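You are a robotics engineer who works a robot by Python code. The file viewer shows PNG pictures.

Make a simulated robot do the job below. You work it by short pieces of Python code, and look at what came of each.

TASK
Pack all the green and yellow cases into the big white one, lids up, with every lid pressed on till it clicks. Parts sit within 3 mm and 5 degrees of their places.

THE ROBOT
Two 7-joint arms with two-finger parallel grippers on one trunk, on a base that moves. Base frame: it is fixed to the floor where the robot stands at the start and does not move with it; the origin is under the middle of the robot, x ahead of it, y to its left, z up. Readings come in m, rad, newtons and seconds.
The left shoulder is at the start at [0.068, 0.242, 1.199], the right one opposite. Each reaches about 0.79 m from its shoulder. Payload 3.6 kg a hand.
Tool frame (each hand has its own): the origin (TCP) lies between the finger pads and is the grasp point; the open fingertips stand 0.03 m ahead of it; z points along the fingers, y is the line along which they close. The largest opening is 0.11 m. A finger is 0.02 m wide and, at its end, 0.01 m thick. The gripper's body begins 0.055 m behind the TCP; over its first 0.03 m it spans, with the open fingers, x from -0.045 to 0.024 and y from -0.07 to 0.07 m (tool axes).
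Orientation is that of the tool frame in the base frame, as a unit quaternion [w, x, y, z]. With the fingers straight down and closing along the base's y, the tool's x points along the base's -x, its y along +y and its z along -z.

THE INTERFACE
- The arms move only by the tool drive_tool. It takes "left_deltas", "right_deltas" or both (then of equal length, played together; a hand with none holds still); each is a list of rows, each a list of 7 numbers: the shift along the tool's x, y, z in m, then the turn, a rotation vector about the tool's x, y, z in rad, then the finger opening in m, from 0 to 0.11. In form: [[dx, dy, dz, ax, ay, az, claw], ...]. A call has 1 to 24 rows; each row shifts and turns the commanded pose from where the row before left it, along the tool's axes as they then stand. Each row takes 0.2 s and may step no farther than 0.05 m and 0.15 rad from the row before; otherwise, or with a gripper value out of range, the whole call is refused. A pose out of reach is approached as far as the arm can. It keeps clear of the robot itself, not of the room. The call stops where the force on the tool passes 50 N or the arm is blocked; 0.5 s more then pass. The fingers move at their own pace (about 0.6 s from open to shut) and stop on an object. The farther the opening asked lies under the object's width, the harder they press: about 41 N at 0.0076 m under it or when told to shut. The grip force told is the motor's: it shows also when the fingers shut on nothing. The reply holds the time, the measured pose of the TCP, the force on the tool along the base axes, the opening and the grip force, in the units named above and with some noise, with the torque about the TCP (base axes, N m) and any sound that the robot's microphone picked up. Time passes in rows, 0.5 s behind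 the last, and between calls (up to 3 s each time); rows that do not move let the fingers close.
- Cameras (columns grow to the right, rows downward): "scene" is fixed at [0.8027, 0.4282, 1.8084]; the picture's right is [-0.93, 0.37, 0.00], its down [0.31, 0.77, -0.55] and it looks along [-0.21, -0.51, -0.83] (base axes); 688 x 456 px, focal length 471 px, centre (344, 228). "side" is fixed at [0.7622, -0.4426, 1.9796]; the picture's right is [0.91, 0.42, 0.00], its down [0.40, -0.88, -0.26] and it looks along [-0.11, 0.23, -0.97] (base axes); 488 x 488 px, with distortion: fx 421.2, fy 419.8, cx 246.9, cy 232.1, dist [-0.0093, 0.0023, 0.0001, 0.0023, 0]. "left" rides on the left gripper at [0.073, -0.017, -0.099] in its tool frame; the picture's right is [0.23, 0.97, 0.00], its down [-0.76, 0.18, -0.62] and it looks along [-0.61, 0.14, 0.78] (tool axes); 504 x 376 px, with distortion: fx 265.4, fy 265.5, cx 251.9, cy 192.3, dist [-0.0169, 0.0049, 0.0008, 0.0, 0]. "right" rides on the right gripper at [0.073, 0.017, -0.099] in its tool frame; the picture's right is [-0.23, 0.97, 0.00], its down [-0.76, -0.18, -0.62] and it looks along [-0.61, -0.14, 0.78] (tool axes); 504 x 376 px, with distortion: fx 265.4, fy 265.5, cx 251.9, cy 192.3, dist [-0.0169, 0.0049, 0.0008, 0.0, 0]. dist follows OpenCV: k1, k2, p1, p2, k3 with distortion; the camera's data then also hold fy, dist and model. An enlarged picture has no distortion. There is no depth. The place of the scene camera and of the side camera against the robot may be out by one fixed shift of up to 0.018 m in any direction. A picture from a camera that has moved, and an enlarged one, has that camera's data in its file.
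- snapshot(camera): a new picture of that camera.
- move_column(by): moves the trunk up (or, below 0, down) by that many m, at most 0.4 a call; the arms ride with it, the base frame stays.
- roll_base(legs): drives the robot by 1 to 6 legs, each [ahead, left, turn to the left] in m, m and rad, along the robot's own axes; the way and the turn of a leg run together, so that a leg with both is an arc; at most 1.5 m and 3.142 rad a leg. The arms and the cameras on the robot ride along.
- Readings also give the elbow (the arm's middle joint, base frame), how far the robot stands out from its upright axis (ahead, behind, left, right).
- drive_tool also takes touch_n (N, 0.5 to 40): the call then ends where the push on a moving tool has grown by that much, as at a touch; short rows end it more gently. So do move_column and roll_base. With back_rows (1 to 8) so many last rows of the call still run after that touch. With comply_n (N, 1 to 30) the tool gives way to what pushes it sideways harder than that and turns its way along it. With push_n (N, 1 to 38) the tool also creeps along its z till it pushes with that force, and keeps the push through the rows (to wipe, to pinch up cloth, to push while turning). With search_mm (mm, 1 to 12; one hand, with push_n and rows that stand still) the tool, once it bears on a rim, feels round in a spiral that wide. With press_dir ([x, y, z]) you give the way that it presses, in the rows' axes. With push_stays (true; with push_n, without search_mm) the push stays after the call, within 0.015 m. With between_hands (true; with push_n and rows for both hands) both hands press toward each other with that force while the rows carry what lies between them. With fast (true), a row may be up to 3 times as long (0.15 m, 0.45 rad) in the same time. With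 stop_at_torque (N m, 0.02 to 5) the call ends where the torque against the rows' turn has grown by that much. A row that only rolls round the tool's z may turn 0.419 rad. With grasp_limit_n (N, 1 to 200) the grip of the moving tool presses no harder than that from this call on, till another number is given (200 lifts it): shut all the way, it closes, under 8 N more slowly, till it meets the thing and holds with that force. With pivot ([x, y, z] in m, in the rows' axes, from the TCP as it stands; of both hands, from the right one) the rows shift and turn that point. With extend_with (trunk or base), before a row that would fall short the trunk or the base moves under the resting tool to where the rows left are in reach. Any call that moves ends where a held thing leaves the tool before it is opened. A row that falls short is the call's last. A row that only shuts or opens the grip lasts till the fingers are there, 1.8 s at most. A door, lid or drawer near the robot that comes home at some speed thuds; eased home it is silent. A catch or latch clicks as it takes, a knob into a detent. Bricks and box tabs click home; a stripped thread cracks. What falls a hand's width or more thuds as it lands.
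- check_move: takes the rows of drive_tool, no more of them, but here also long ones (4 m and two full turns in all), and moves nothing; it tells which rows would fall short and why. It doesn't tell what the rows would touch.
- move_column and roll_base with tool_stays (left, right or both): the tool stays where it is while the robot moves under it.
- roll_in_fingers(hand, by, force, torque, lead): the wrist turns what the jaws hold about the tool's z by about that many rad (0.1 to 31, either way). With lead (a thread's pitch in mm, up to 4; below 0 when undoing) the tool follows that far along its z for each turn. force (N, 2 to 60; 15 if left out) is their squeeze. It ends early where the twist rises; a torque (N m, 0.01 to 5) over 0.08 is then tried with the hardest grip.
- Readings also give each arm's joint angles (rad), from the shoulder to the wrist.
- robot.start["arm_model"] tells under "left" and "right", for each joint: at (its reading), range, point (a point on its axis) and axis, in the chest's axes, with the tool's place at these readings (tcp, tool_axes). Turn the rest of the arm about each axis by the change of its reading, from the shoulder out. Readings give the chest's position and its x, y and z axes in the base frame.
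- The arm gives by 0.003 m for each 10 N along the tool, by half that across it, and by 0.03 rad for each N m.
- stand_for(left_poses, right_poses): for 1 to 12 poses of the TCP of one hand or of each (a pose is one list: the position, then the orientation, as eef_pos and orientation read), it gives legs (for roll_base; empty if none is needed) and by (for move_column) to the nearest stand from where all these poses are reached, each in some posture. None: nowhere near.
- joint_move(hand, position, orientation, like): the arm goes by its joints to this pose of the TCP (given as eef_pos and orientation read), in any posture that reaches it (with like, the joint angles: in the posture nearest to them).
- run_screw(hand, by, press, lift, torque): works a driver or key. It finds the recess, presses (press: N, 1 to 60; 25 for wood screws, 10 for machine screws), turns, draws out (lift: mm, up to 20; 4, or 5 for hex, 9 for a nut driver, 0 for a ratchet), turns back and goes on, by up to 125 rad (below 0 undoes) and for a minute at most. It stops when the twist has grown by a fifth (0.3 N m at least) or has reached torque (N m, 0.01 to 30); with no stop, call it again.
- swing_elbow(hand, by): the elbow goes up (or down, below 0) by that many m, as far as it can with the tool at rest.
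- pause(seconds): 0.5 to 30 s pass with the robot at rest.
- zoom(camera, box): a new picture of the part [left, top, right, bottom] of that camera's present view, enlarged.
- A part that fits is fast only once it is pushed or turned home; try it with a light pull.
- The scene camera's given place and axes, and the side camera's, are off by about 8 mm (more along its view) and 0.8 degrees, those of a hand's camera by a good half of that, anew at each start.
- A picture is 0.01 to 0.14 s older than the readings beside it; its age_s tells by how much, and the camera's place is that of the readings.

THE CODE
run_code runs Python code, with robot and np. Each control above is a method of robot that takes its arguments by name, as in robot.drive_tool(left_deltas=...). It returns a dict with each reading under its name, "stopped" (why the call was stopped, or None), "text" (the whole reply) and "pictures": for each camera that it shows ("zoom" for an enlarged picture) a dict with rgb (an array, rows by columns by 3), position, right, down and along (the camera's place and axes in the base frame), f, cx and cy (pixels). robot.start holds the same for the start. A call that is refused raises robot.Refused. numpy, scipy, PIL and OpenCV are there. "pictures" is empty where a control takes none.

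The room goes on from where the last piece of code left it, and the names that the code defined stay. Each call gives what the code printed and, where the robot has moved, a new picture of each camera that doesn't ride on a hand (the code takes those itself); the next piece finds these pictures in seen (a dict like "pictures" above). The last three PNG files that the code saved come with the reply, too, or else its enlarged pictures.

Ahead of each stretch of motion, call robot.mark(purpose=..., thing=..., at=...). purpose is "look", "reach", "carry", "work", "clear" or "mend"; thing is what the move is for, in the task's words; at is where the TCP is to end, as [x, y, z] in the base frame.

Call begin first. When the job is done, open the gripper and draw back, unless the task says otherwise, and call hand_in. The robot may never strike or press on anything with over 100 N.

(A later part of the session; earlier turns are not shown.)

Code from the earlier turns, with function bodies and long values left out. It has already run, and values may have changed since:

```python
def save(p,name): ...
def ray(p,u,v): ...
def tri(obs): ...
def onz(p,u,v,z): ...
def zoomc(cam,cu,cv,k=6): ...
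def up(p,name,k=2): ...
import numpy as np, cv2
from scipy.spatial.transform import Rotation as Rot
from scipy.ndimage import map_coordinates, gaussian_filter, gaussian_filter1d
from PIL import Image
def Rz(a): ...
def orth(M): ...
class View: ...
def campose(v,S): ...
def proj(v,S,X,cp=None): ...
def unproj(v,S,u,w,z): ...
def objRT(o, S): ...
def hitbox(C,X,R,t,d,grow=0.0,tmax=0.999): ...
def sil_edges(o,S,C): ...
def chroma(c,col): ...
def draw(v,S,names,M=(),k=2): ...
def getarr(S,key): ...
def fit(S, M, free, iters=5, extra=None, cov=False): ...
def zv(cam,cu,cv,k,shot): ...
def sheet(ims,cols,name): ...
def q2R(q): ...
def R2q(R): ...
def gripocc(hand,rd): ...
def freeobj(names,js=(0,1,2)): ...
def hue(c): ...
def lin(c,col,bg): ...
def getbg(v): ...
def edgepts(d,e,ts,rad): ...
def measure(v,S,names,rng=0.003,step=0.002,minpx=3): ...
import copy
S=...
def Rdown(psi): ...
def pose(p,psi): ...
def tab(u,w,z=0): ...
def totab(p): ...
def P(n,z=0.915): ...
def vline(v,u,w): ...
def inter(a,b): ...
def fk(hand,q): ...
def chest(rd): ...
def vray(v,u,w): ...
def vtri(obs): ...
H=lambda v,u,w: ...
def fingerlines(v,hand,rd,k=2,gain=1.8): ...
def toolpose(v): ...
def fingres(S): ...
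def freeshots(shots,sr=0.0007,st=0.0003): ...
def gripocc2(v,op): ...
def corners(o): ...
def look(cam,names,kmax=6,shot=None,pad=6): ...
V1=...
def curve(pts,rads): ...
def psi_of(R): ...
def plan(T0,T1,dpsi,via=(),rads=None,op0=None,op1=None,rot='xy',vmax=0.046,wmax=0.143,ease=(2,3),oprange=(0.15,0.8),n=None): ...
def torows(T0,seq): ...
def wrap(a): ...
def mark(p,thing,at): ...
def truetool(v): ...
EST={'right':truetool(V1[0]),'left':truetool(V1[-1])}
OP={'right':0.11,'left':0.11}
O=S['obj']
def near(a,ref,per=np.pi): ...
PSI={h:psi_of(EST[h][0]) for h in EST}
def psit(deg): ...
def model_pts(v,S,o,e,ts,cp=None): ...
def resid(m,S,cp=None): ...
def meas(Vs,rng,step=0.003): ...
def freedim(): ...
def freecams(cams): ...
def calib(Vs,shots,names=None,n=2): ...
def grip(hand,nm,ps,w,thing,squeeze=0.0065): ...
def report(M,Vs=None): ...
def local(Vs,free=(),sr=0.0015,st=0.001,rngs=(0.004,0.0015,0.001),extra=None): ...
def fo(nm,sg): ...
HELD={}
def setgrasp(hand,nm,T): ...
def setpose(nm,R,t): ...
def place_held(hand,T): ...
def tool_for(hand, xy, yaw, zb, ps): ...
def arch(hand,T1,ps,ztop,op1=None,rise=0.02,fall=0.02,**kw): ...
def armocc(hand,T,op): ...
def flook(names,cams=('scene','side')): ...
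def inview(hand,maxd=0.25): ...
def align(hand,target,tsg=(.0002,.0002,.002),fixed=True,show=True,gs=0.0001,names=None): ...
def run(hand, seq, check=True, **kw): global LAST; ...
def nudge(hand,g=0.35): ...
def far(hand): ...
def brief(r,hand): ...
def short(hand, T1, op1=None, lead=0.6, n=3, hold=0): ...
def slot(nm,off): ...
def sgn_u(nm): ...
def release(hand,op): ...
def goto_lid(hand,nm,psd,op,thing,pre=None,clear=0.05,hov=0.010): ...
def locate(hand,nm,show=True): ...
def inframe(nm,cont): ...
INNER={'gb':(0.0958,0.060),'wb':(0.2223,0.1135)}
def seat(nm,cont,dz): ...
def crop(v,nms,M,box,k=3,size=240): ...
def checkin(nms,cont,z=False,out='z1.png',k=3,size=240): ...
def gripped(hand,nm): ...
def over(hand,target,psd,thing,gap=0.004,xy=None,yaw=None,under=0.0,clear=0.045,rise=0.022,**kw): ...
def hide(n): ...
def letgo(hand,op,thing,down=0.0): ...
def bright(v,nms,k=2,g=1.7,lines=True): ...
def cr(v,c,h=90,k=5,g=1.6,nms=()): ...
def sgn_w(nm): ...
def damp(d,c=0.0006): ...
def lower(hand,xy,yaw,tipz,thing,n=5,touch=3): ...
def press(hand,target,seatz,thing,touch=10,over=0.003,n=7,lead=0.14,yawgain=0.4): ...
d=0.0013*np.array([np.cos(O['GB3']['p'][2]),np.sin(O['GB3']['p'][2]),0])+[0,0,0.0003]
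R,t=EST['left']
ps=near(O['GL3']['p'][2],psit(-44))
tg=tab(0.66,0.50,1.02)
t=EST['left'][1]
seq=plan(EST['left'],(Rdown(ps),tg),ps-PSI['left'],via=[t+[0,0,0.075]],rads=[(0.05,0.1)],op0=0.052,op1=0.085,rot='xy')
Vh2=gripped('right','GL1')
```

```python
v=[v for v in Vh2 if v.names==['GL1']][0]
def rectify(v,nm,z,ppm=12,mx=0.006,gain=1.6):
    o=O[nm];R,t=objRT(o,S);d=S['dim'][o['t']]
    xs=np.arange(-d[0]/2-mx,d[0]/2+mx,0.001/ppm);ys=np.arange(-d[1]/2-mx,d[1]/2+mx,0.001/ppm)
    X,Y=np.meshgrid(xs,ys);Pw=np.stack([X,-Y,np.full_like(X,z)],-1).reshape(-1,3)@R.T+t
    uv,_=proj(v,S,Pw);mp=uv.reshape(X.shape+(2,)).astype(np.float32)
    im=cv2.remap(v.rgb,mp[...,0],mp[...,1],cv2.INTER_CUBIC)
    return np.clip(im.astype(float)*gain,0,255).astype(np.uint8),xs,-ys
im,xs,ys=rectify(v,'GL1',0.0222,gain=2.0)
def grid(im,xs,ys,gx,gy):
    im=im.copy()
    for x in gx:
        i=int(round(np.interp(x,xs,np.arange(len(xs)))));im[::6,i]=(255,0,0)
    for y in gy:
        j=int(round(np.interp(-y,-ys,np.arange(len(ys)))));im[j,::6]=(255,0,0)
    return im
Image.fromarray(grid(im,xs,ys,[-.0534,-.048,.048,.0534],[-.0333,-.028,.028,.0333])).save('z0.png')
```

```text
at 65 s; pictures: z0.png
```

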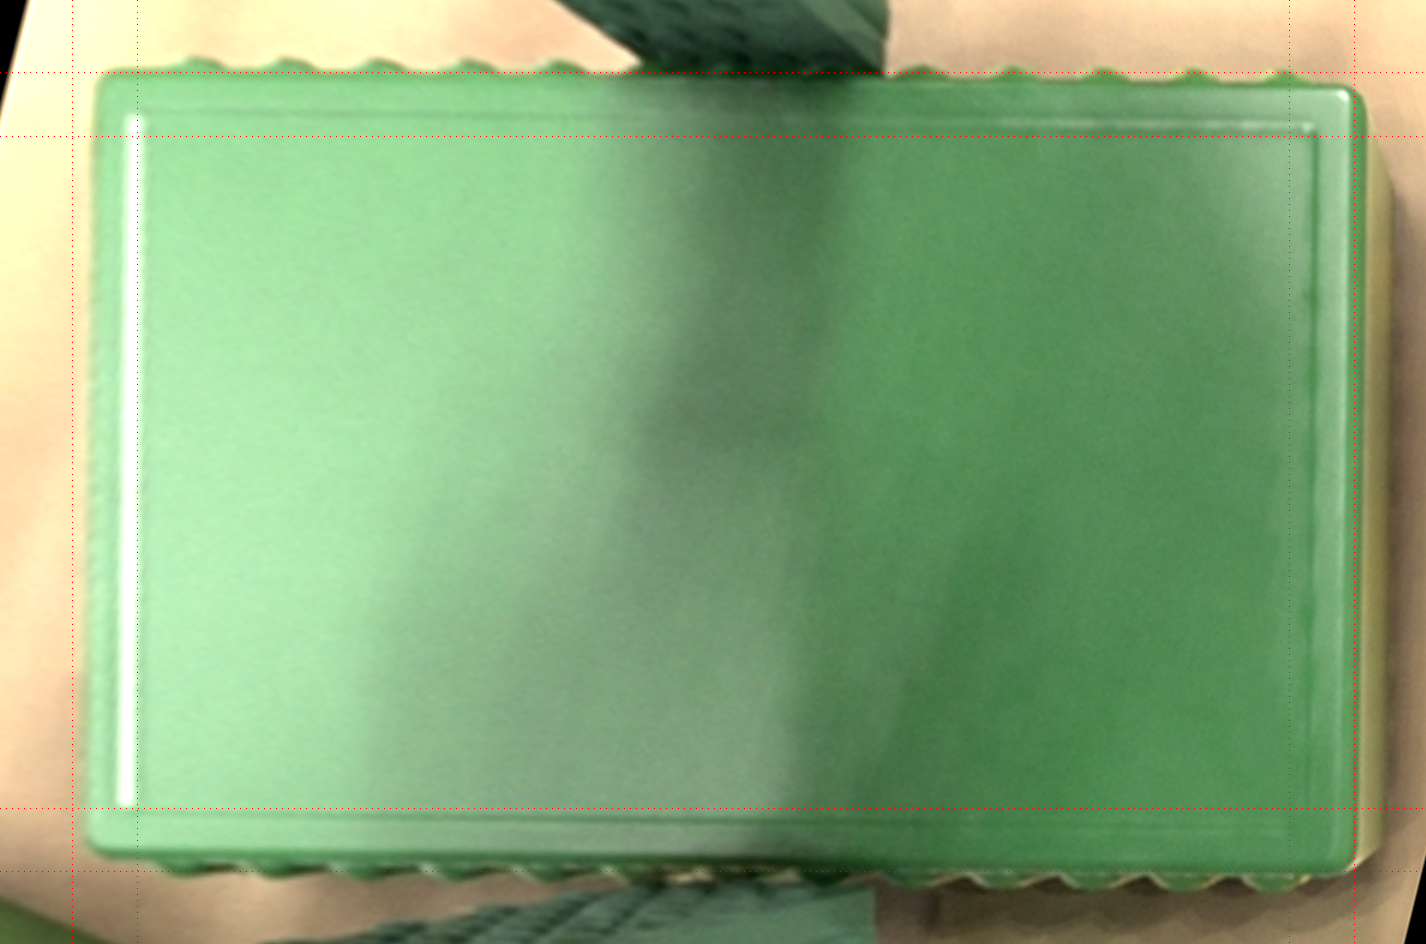

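```python
def groovefit(v,nm,it=3,z=None,win=0.0016,verbose=True):
    o=O[nm];gx,gy=0.0493,0.0294;z=z or 0.0221
    for k in range(it):
        im,xs,ys=rectify(v,nm,z,gain=1.0);G=np.log(im.astype(float).sum(-1)+20);A=[];b=[];info=[]
        for ax,c,L in((0,gx,gy),(1,gy,gx)):
            for s in(-1,1):
                segs=[(-0.9,-0.3),(-0.3,0.3),(0.3,0.9)] if ax==0 else [(-0.92,-0.6),(-0.6,-0.3),(0.3,0.6),(0.6,0.92)]
                for a0,a1 in segs:
                    if ax==0: pr=G[(ys>a0*L)&(ys<a1*L)].mean(0);co=xs
                    else: pr=G[:,(xs>a0*L)&(xs<a1*L)].mean(1);co=ys
                    hp=gaussian_filter1d(pr,1.2)-gaussian_filter1d(pr,7);E=gaussian_filter1d(hp**2,4)
                    m=abs(co-s*c)<(win if k==0 else 0.001);Em=E[m];j=np.argmax(Em)
                    if j in(0,len(Em)-1) or Em[j]<2e-6: continue
                    off=co[m][j]-s*c;mid=(a0+a1)/2*L
                    A.append([1,0,-mid,s,0] if ax==0 else [0,1,mid,0,s]);b.append(off)
        A=np.array(A,float);b=np.array(b);w=np.ones(len(b));Pr=np.diag([1e-3,1e-3,1e-6,1,1])
        for _ in range(6):
            x=np.linalg.solve(A.T@(A*w[:,None])+Pr,A.T@(w*b));r=b-A@x;w=1/(1+(r/0.0002)**2)
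        o['p'][:2]+=(Rz(o['p'][2])@np.r_[x[:2],0])[:2];o['p'][2]+=x[2]
        if verbose and k in(0,it-1):print('groove',nm,'step mm',(x[:2]*1e3).round(2),'deg',np.degrees(x[2]).round(2),'size',(x[3:]*1e3).round(2),'res',(r*1e3).round(1))
    im,xs,ys=rectify(v,nm,z,gain=1.8,ppm=8);return grid(im,xs,ys,[-.0534,-gx,gx,.0534],[-.0333,-gy,gy,.0333])
im=groovefit(v,'GL1');Image.fromarray(im).save('g.png');setgrasp('right','GL1',EST['right'])
ims=[im]
for n in['GL2','GL3']:
    for vv in look('side',[n]):
        ims.append(groovefit(vv,n))
sheet(ims,2,'z2.png')
_measure=measure
def measure(v,S,names,rng=0.003,step=0.002,minpx=3):
    if v.cam in('left','right'): names=[n for n in names if S['obj'][n]['t']!='gl' or S['obj'][n].get('within')]
    return _measure(v,S,names,rng,step,minpx)
```

```text
groove GL1 step mm [0.58 0.13] deg -0.74 size [-0.03 -0.02] res [ 0.   0.  -0.  -0.  -0.   0.   0.3 -0.1 -0.   0.  -0.   0. ]
groove GL1 step mm [ 0.01 -0.01] deg -0.03 size [-0.04 -0.08] res [ 0.   0.  -0.   0.  -0.  -0.   0.   0.   0.1 -0.2 -0.  -0.   0.   0. ]
grasp GL1 [-0.63 -0.13 46.03] yaw/tilt deg [0.01 0.12 0.12]
groove GL2 step mm [0.01 0.94] deg 0.19 size [-0.04  0.  ] res [ 0.  0. -0.  0. -0. -0.  0.  0. -0. -0.]
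groove GL2 step mm [0.01 0.02] deg -0.02 size [-0.04 -0.1 ] res [ 0.   0.   0.  -0.  -0.  -0.   0.1 -0.   0.   0.  -0.  -0.  -0.  -0. ]
groove GL3 step mm [-0.31  0.24] deg 0.12 size [ 0.06 -0.08] res [-0.  0. -0.  0.  0. -0.  0.  0.  0. -0. -0. -0.  0. -0.]
groove GL3 step mm [-0.01  0.01] deg 0.04 size [ 0.06 -0.08] res [ 0.  -0.  -0.   0.1 -0.  -0.   0.1 -0.   0.   0.  -0.  -0.   0.  -0.1]
at 65 s; pictures: g.png, z2.png
```

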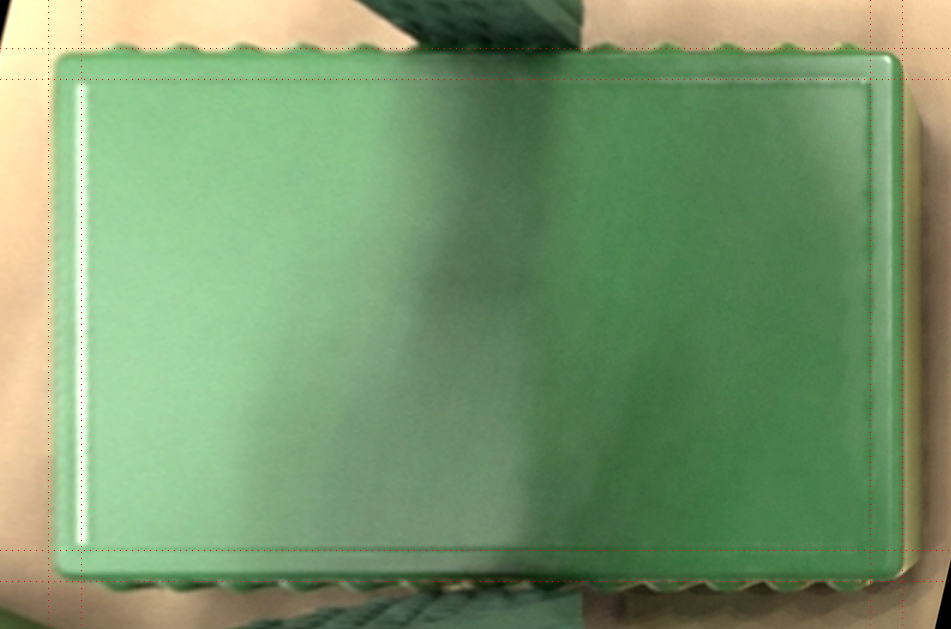

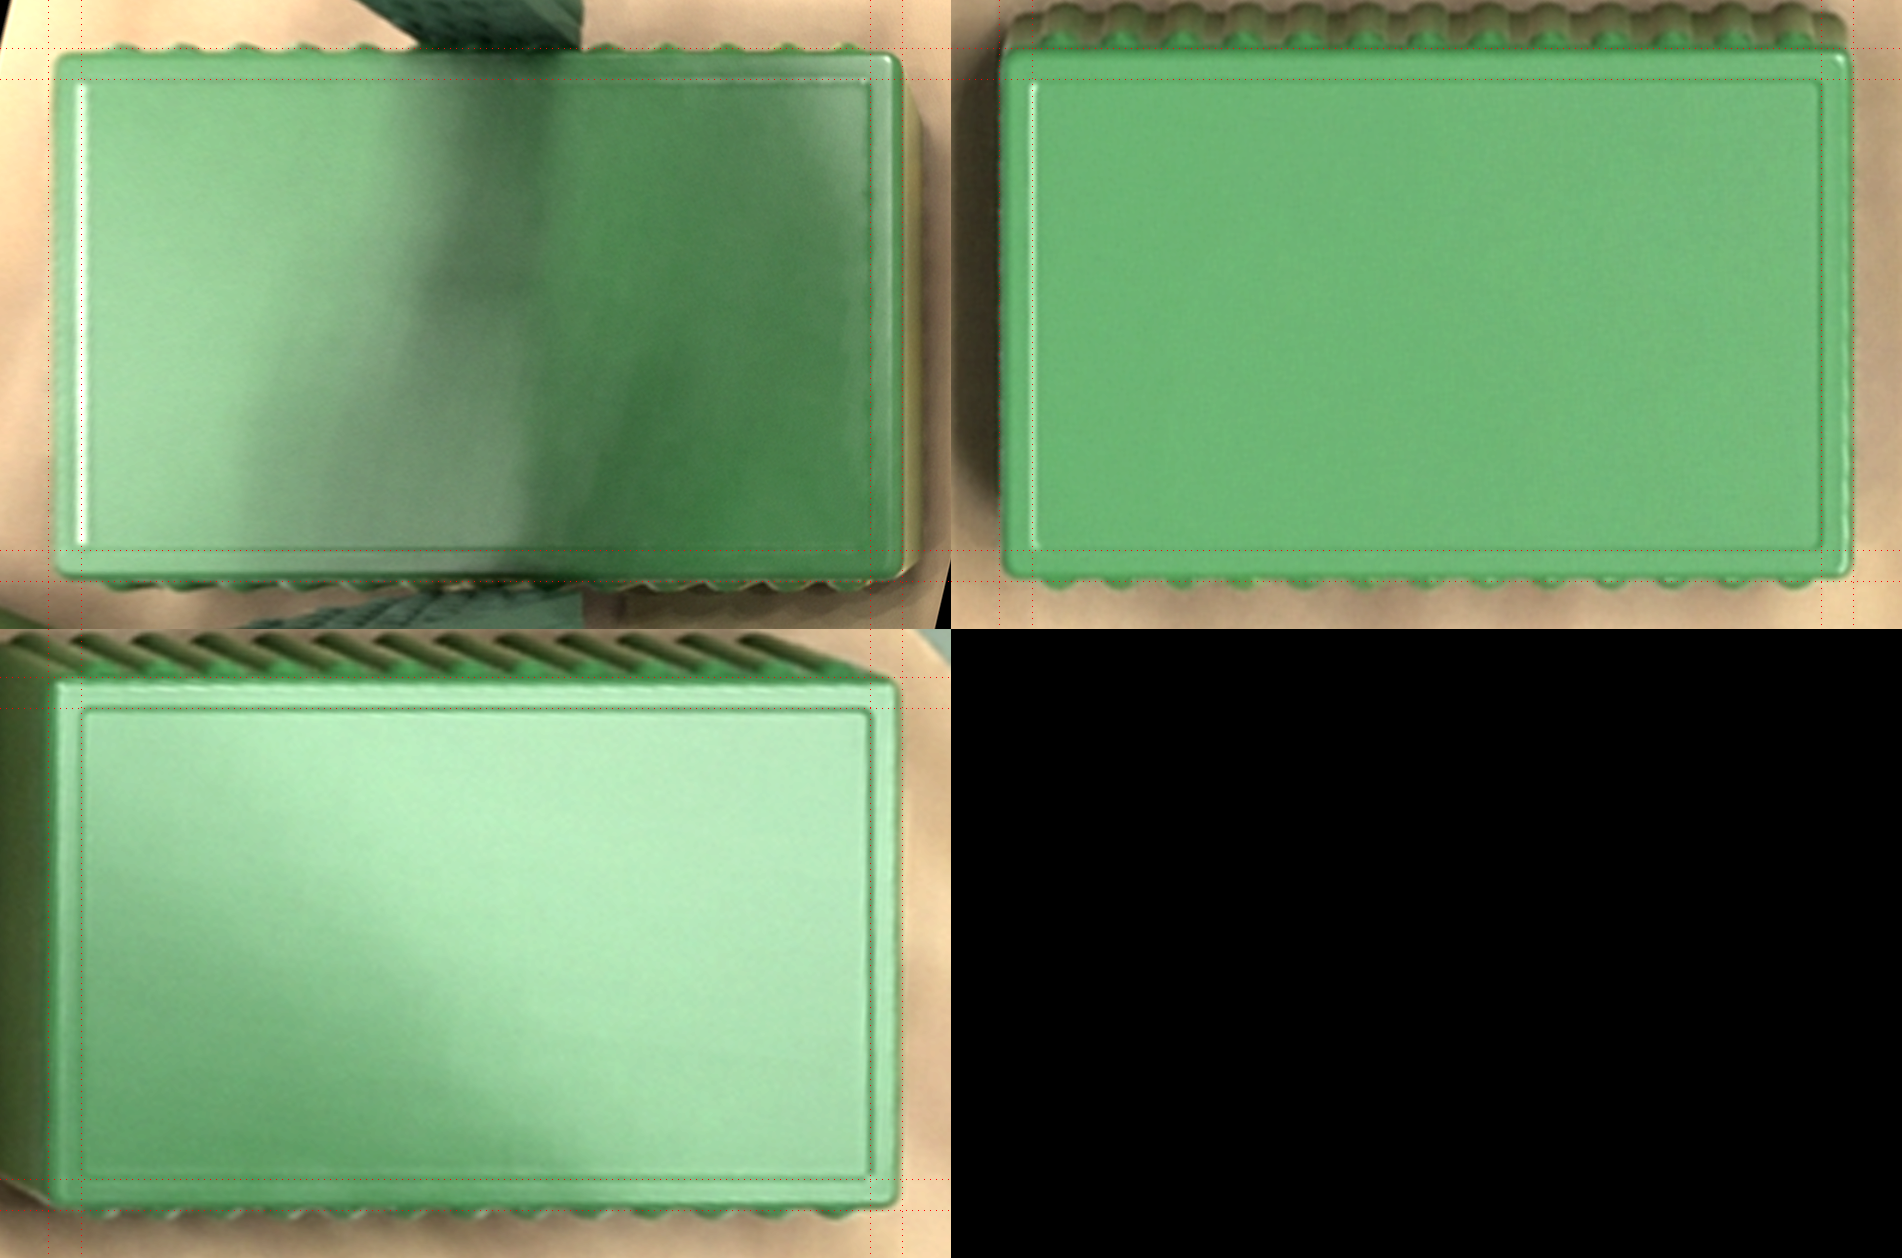

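```python
def groovemeas(v,nm,win):
    o=O[nm];gx,gy,z=0.0493,0.0293,0.0221;R,t=objRT(o,S);cp=campose(v,S);out=[]
    for ax,c,L in((0,gx,gy),(1,gy,gx)):
        for s in(-1,1):
            Ps=[];obs=[];n=5 if ax==0 else 8;ed=np.linspace(-0.93,0.93,n+1)*L
            for a0,a1 in zip(ed[:-1],ed[1:]):
                al=np.linspace(a0,a1,30);co=s*c+np.arange(-0.003,0.00301,0.001/12)
                Q=np.zeros((len(al),len(co),3));Q[...,ax]=co[None];Q[...,1-ax]=al[:,None];Q[...,2]=z
                W=Q@R.T+t;X=W[::14,::36].reshape(-1,3);uv,zz=proj(v,S,X,cp)
                if (uv<3).any() or (uv[:,0]>v.W-4).any() or (uv[:,1]>v.H-4).any():continue
                if any(hitbox(cp[1],X,R2,t2,d2,0,0.999).any() for R2,t2,d2 in getattr(v,'occ',[])):continue
                bad=False
                for n_ in o.get('within',()):
                    R2,t2=objRT(O[n_],S);ty=O[n_]['t'];hz=t2[2]+S['dim'][ty][2]-0.001
                    Y=(cp[1]+(X-cp[1])*((hz-cp[1][2])/(X[:,2]-cp[1][2]))[:,None]-t2)@R2
                    bad=not((X[:,2]>hz)|((abs(Y[:,0])<INNER[ty][0]/2)&(abs(Y[:,1])<INNER[ty][1]/2))).all()
                if bad:continue
                uv,zz=proj(v,S,W.reshape(-1,3),cp);mp=uv.reshape(len(al),len(co),2).astype(np.float32)
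                im=cv2.remap(v.rgb,mp[...,0],mp[...,1],cv2.INTER_CUBIC).astype(float);pr=np.log(im.sum(-1)+20).mean(0)
                hp=gaussian_filter1d(pr,1.2)-gaussian_filter1d(pr,7);E=gaussian_filter1d(hp**2,4)
                m=abs(co-s*c)<win;Em=E[m];j=np.argmax(Em)
                if j in(0,len(Em)-1) or Em[j]<2e-6:continue
                p=np.zeros(3);p[ax]=s*c;p[1-ax]=(a0+a1)/2;p[2]=z;q=p.copy();q[ax]=co[m][j]
                Ps.append(p);obs.append(proj(v,S,q@R.T+t,cp)[0][0])
            if Ps: out.append(dict(v=v,nm=nm,e=(1-ax,ax,s,2,1),kind='line',P=np.array(Ps),ts=np.zeros(len(Ps)),obs=np.array(obs),z=float(np.median(zz)),w=1))
    return out
def resid(m,S,cp=None):
    if m.get('kind')=='line':
        R,t=objRT(S['obj'][m['nm']],S);X=m['P']@R.T+t;cp=campose(m['v'],S)
        uv,_=proj(m['v'],S,np.r_[X,X[:1]+0.01*R[:,m['e'][0]]],cp);d=uv[-1]-uv[0];d/=np.linalg.norm(d)
        return ((m['obs']-uv[:-1])@np.array([-d[1],d[0]]))*m['z']/m['v'].f
    X,uv,z,n2=model_pts(m['v'],S,S['obj'][m['nm']],m['e'],m['ts'],cp)
    return ((m['obs']-uv)@n2)*m['z']/m['v'].f
def measure(v,S,names,rng=0.003,step=0.002,minpx=3):
    out=_measure(v,S,[n for n in names if O[n]['t']!='gl'],rng,step,minpx)
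    for n in names:
        if O[n]['t']=='gl':
            if rng>0.0016 or v.cam in('scene','side'):
                ms=_measure(v,S,[n],rng,step,minpx)
                for m in ms:m['w']*=(1 if rng>0.0016 else 0.15)
                out+=ms
            if rng<=0.0016: out+=groovemeas(v,n,min(rng,0.0015))
    return out
def align(hand,target,tsg=(.0002,.0002,.002),fixed=True,show=True,gs=0.0001,names=None):
    nm=HELD[hand][0];place_held(hand,EST[hand])
    names=names or inview(hand);Vh=look(hand,names);v0=Vh[0]
    Vs=Vh+(flook([nm,target]) if fixed else [])
    Gn=copy.deepcopy(HELD[hand]);Te=EST[hand]
    def tie(S):
        R,t=truetool(v0);Ro,to=objRT(O[nm],S);c=np.array([0,0,S['dim'][O[nm]['t']][2]])
        return np.r_[(to+Ro@c-(t+R@(Gn[2]+Gn[1]@c)))/gs,Rot.from_matrix(Ro.T@R@Gn[1]).as_rotvec()/(gs*15)]
    freeshots([v0.shot]);place_held(hand,truetool(v0))
    F=fo(target,tsg)+[(('obj',nm),j,None,0.01 if j in(0,1,3) else 0.1) for j in range(6)]
    for n in names:
        if n not in(nm,target): F+=fo(n,(.00015,.00015,.0015))
    M,e,sd=local([v for v in Vs if not(v.cam==hand and v.names==[nm])],F,rngs=(0.004,0.002),extra=tie)
    M,e,sd=local(Vs,F,rngs=(0.0015,0.001),extra=tie)
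    for c in('left','right','scene','side'):
        if any(m['v'].cam==c for m in M): print(c,end=' ');report([m for m in M if m['v'].cam==c])
    T=truetool(v0);print('fit',round(e*1e3,3),'sd',(sd[:6]*1e3).round(2),'shot',(S['shot'][v0.shot]*1e3).round(2),'tie',tie(S).round(1))
    print('true-est mm',((T[1]-Te[1])*1e3).round(2),'deg',np.degrees(Rot.from_matrix(T[0]@Te[0].T).as_rotvec()).round(2))
    EST[hand]=T;setgrasp(hand,nm,T)
    Rt,tt=objRT(O[target],S);Ro,to=objRT(O[nm],S)
    print('held in target frame mm',(Rt.T@(to-tt)*1e3).round(2),'yaw',np.degrees(wrap(4*(O[nm]['p'][2]-O[target]['p'][2]))/4).round(2),'tilt',np.degrees(O[nm]['p'][4:]).round(2))
    if show:
        ims=[draw(v,S,[nm,target],M,k=2) for v in Vs if v.names[0]==target]
        for i,im in enumerate(ims[:3]):Image.fromarray(im).save('z%d.png'%i)
    return Vs,M
over('right','GB1',-182,'green lid',gap=0.004,clear=0.045,rise=0.036)
for n in('YL1','YL2'):hide(n)
Vs,M=align('right','GB1');nudge('right')
```

```text
7
t 67.1 right pos [0.5011, -0.5063, 0.9509] read-est mm [-0.   0.4  0.2] deg [0.39 0.15 0.14] F [-0.4, -0.1, 0.3] T [-0.01, 0.0, 0.03] open 0.069 grip 40.2
   q [1.381, 1.723, -1.471, 1.873, -2.066, 1.607, -0.309] elbow(tab) [ 0.351 -0.342  1.207] chest [0.405, 0.0968, 1.2014] stopped None
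right GB1x-z-:0.00/4 GL1x-z+:0.07/5 GL1x+z+:-0.12/5 GL1y-z+:-0.01/8 GL1y+z+:-0.09/7
scene GL1y-z+:0.58/2 GL1x-z+:0.28/29 GL1x+z+:0.02/25 GL1x-y+:0.35/11 GL1x+y+:-0.07/11 GL1x-z+:-0.14/5 GL1x+z+:0.09/5 GL1y-z+:-0.03/1 GL1y+z+:0.07/2 GB1y-z-:-0.15/40 GB1x-y-:-0.18/14 GB1x+y-:0.14/14
side GL1x+z+:0.72/3 GL1y+z+:-0.13/1 GB1x-z-:0.14/24
fit 0.128 sd [1.43 1.38 1.44 0.22 0.27 0.33] shot [ 0.56  0.69 -0.01 -1.03  1.32 -0.37] tie [-0.7  0.7 -0.2 -0.1  0.  -0.2]
true-est mm [0.68 0.68 1.16] deg [0.41 0.19 0.15]
grasp GL1 [-0.71 -0.18 46.05] yaw/tilt deg [-0.    0.11  0.12]
held in target frame mm [-0.21 -1.26 34.83] yaw 0.13 tilt [0.33 0.31]
true-cmd mm [0.68 0.68 1.16] deg [0.41 0.19 0.15]
at 67 s; pictures: scene, side, z0.png, z1.png, z2.png
```

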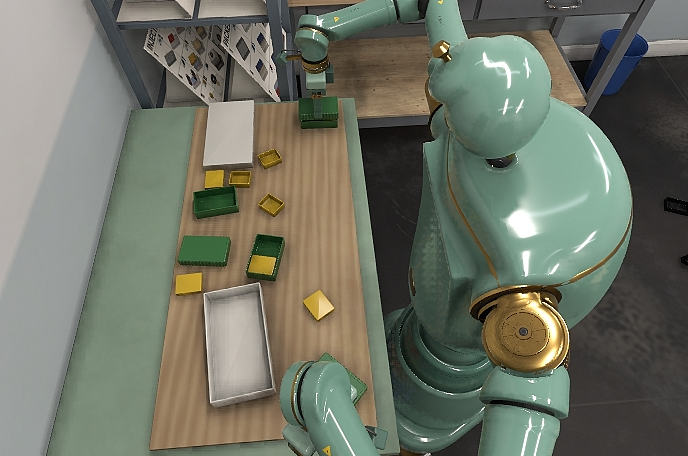

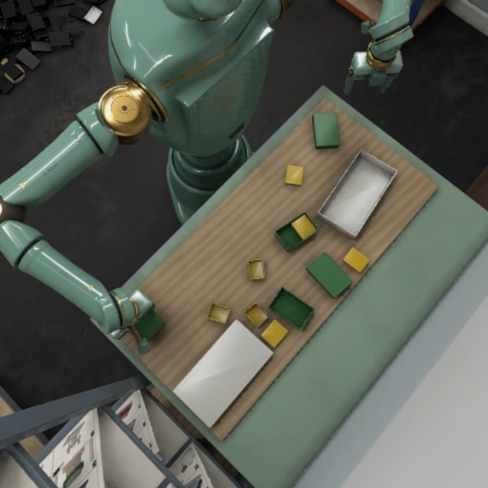

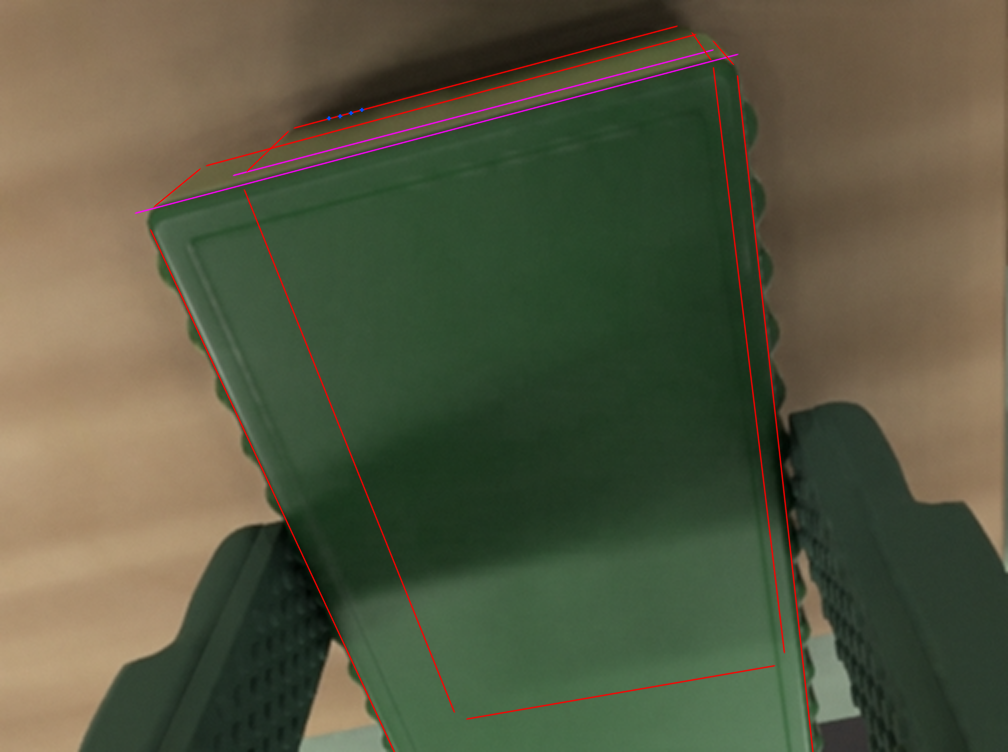

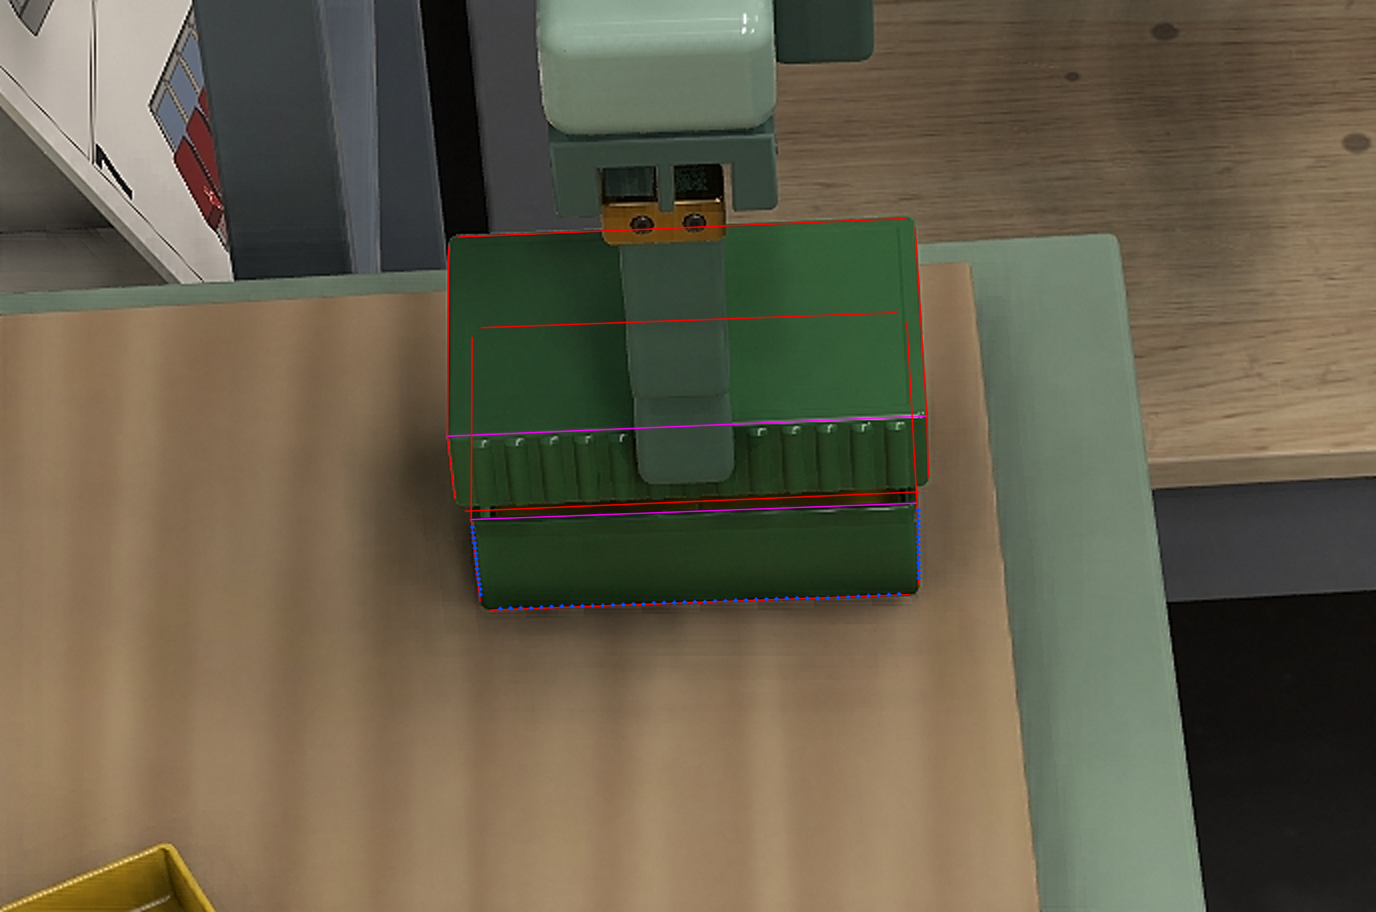

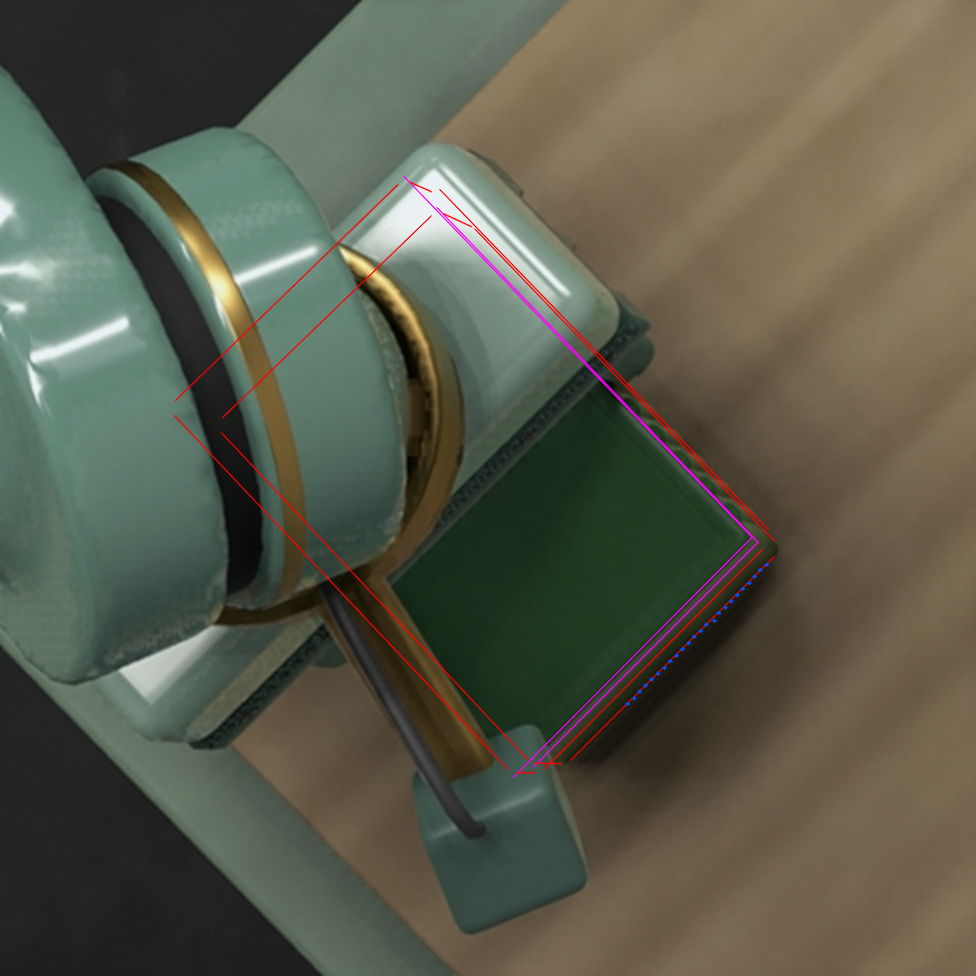

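```python
r=press('right','GB1',0.009,'green lid',touch=14,over=0.004,n=9,lead=0.11)
Vs,M=align('right','GB1',tsg=(.0015,.0015,.02))
```

```text
t 69.3 right pos [0.5011, -0.5076, 0.9259] read-est mm [-0.4 -1.   3.9] deg [-0.64 -0.29  0.05] F [1.3, -0.9, 8.6] T [0.04, 0.03, -0.01] open 0.069 grip 40.4
   q [1.344, 1.705, -1.524, 1.855, -2.049, 1.489, -0.26] elbow(tab) [ 0.354 -0.34   1.206] chest [0.4041, 0.0968, 1.2026] stopped None
   >> heard : snap
right GL1x-z+:0.08/5 GL1x+z+:-0.15/5 GL1y-z+:0.02/8 GL1y+z+:-0.10/8
scene GL1x-z+:0.21/33 GL1x+z+:0.08/33 GL1x-y+:0.19/11 GL1x+y+:-0.10/11 GL1x-z+:-0.09/5 GL1x+z+:-0.01/4 GL1y-z+:-0.07/1 GL1y+z+:0.04/2 GB1y-z-:-0.02/40
side GL1y+z-:0.18/3 GL1x+z-:0.22/21 GL1x+z+:0.83/2 GL1y+z+:0.00/1
fit 0.114 sd [1.44 1.45 1.45 0.22 0.27 0.34] shot [ 0.08  0.04 -0.29 -0.25  0.11 -1.23] tie [-0.2  0.1 -0.3 -0.1  0.3  0.2]
true-est mm [-0.67 -0.61  3.89] deg [-0.63 -0.31  0.15]
grasp GL1 [-0.72 -0.18 46.08] yaw/tilt deg [0.01 0.09 0.13]
held in target frame mm [-0.08 -0.05  8.86] yaw 0.13 tilt [-0.15 -0.21]
at 69 s; pictures: scene, side, z0.png, z1.png, z2.png
```

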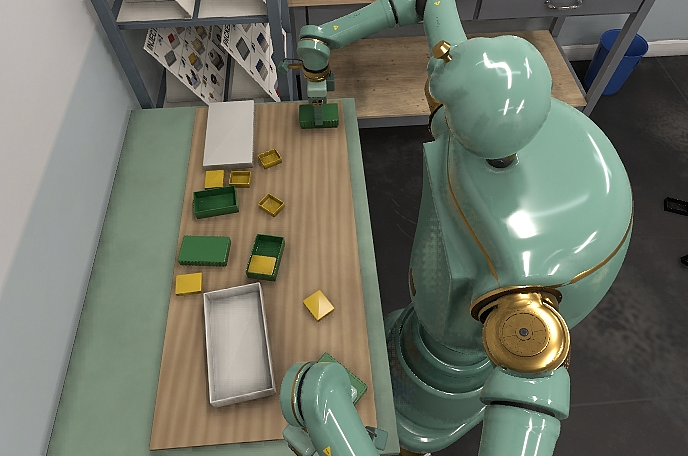

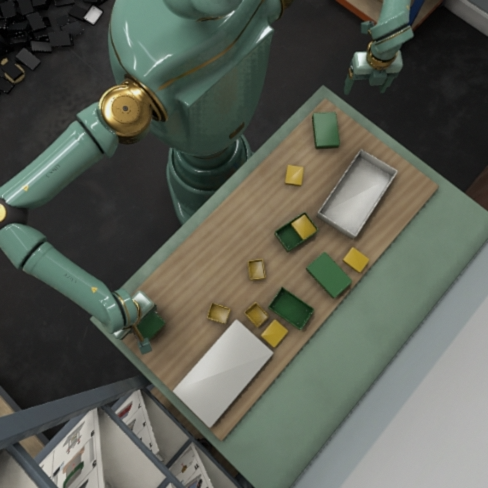

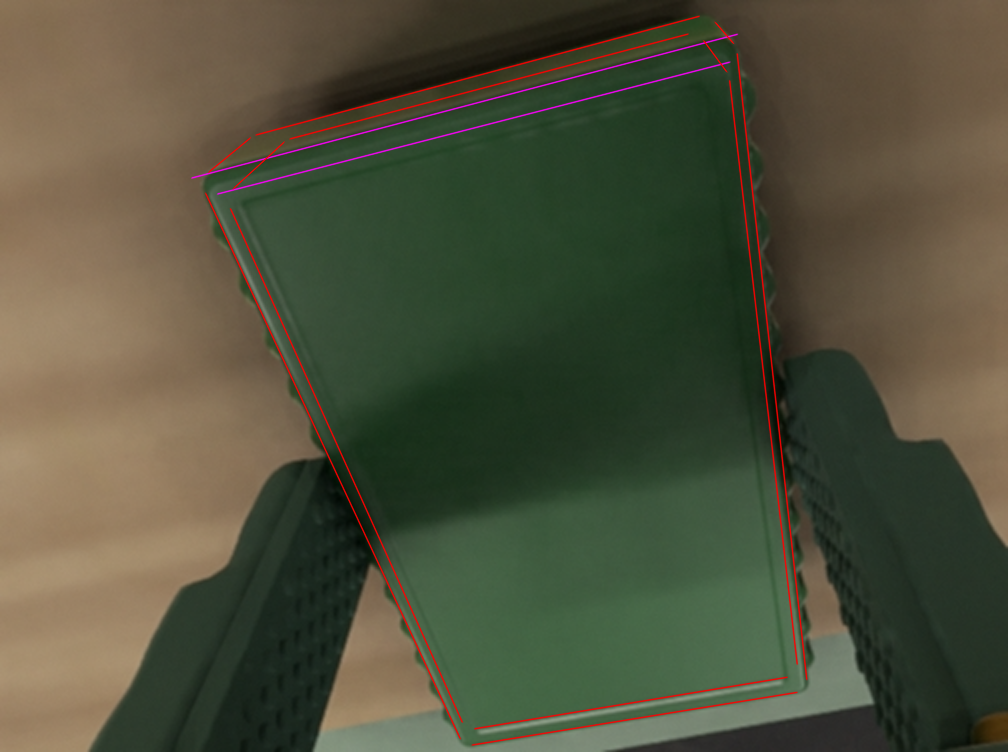

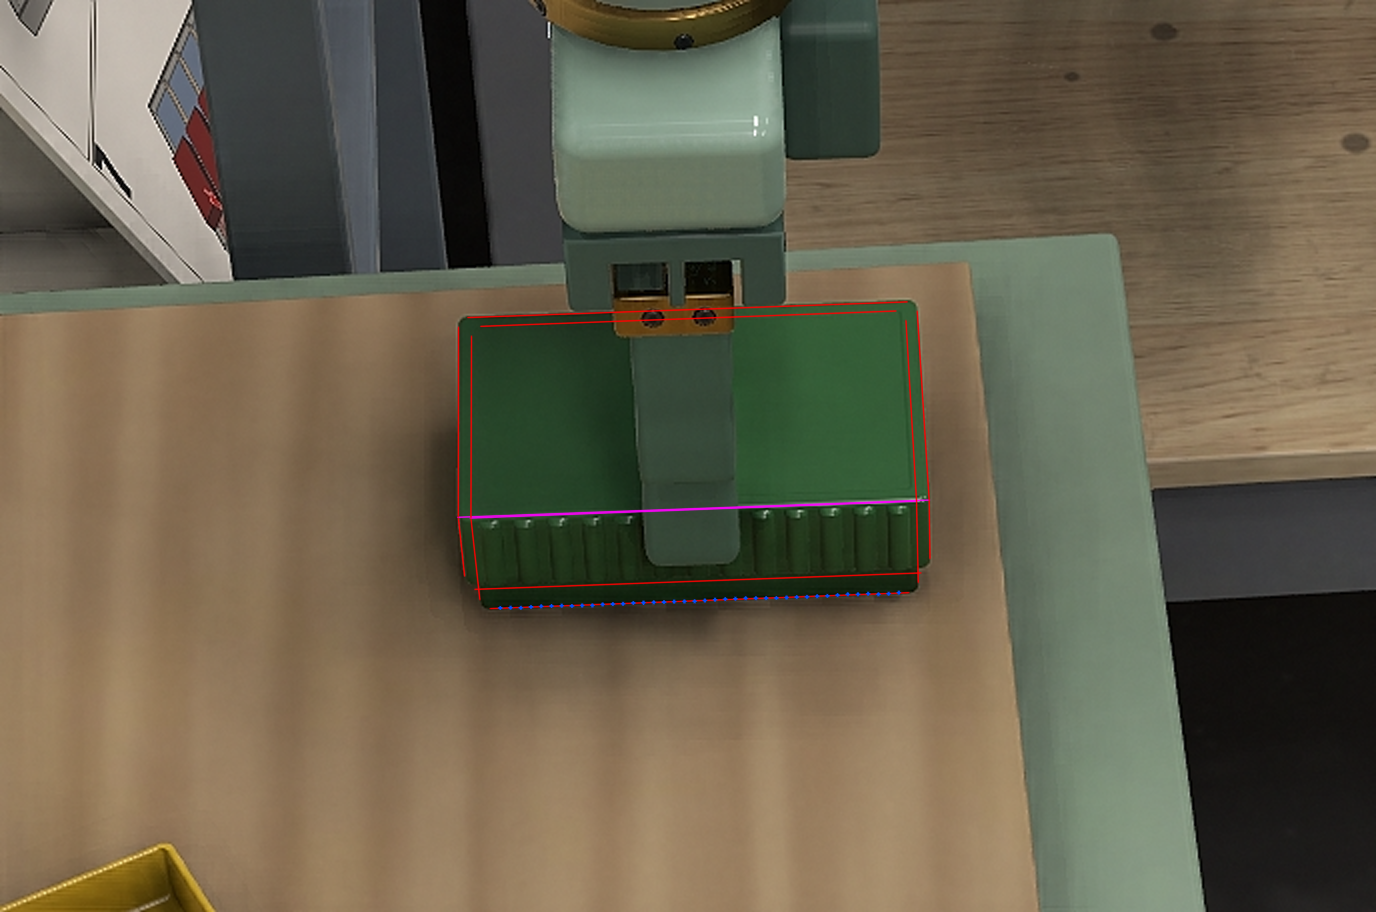

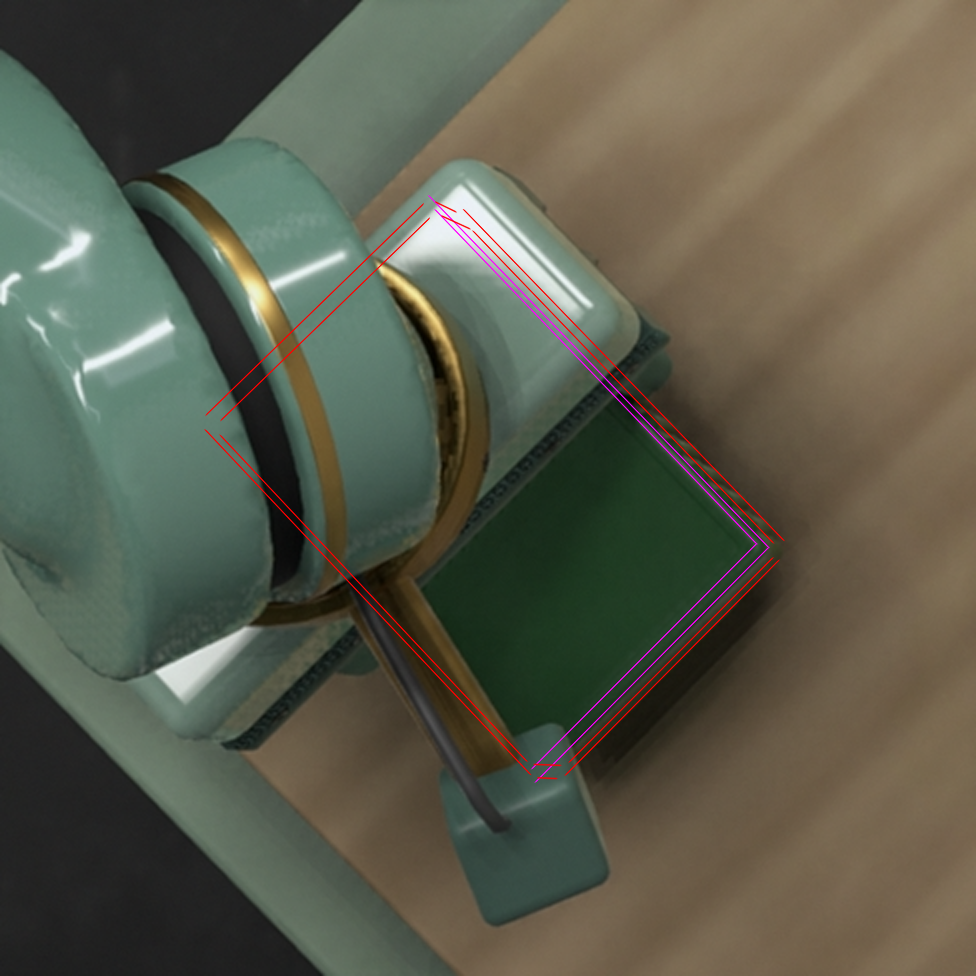

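```python
VW=flook(['WB']);ims=[]
for v in VW+[v for v in V1 if v.cam=='left' and v.names==['WB']]:
    im,xs,ys=rectify(v,'WB',0.0385,ppm=7,gain=1.1);ims.append(grid(im,xs,ys,[-.1138,-.111,.111,.1138],[-.0594,-.0567,.0567,.0594]))
for i,im in enumerate(ims):Image.fromarray(im).save('z%d.png'%i)
```

```text
at 69 s; pictures: z0.png, z1.png, z2.png
```

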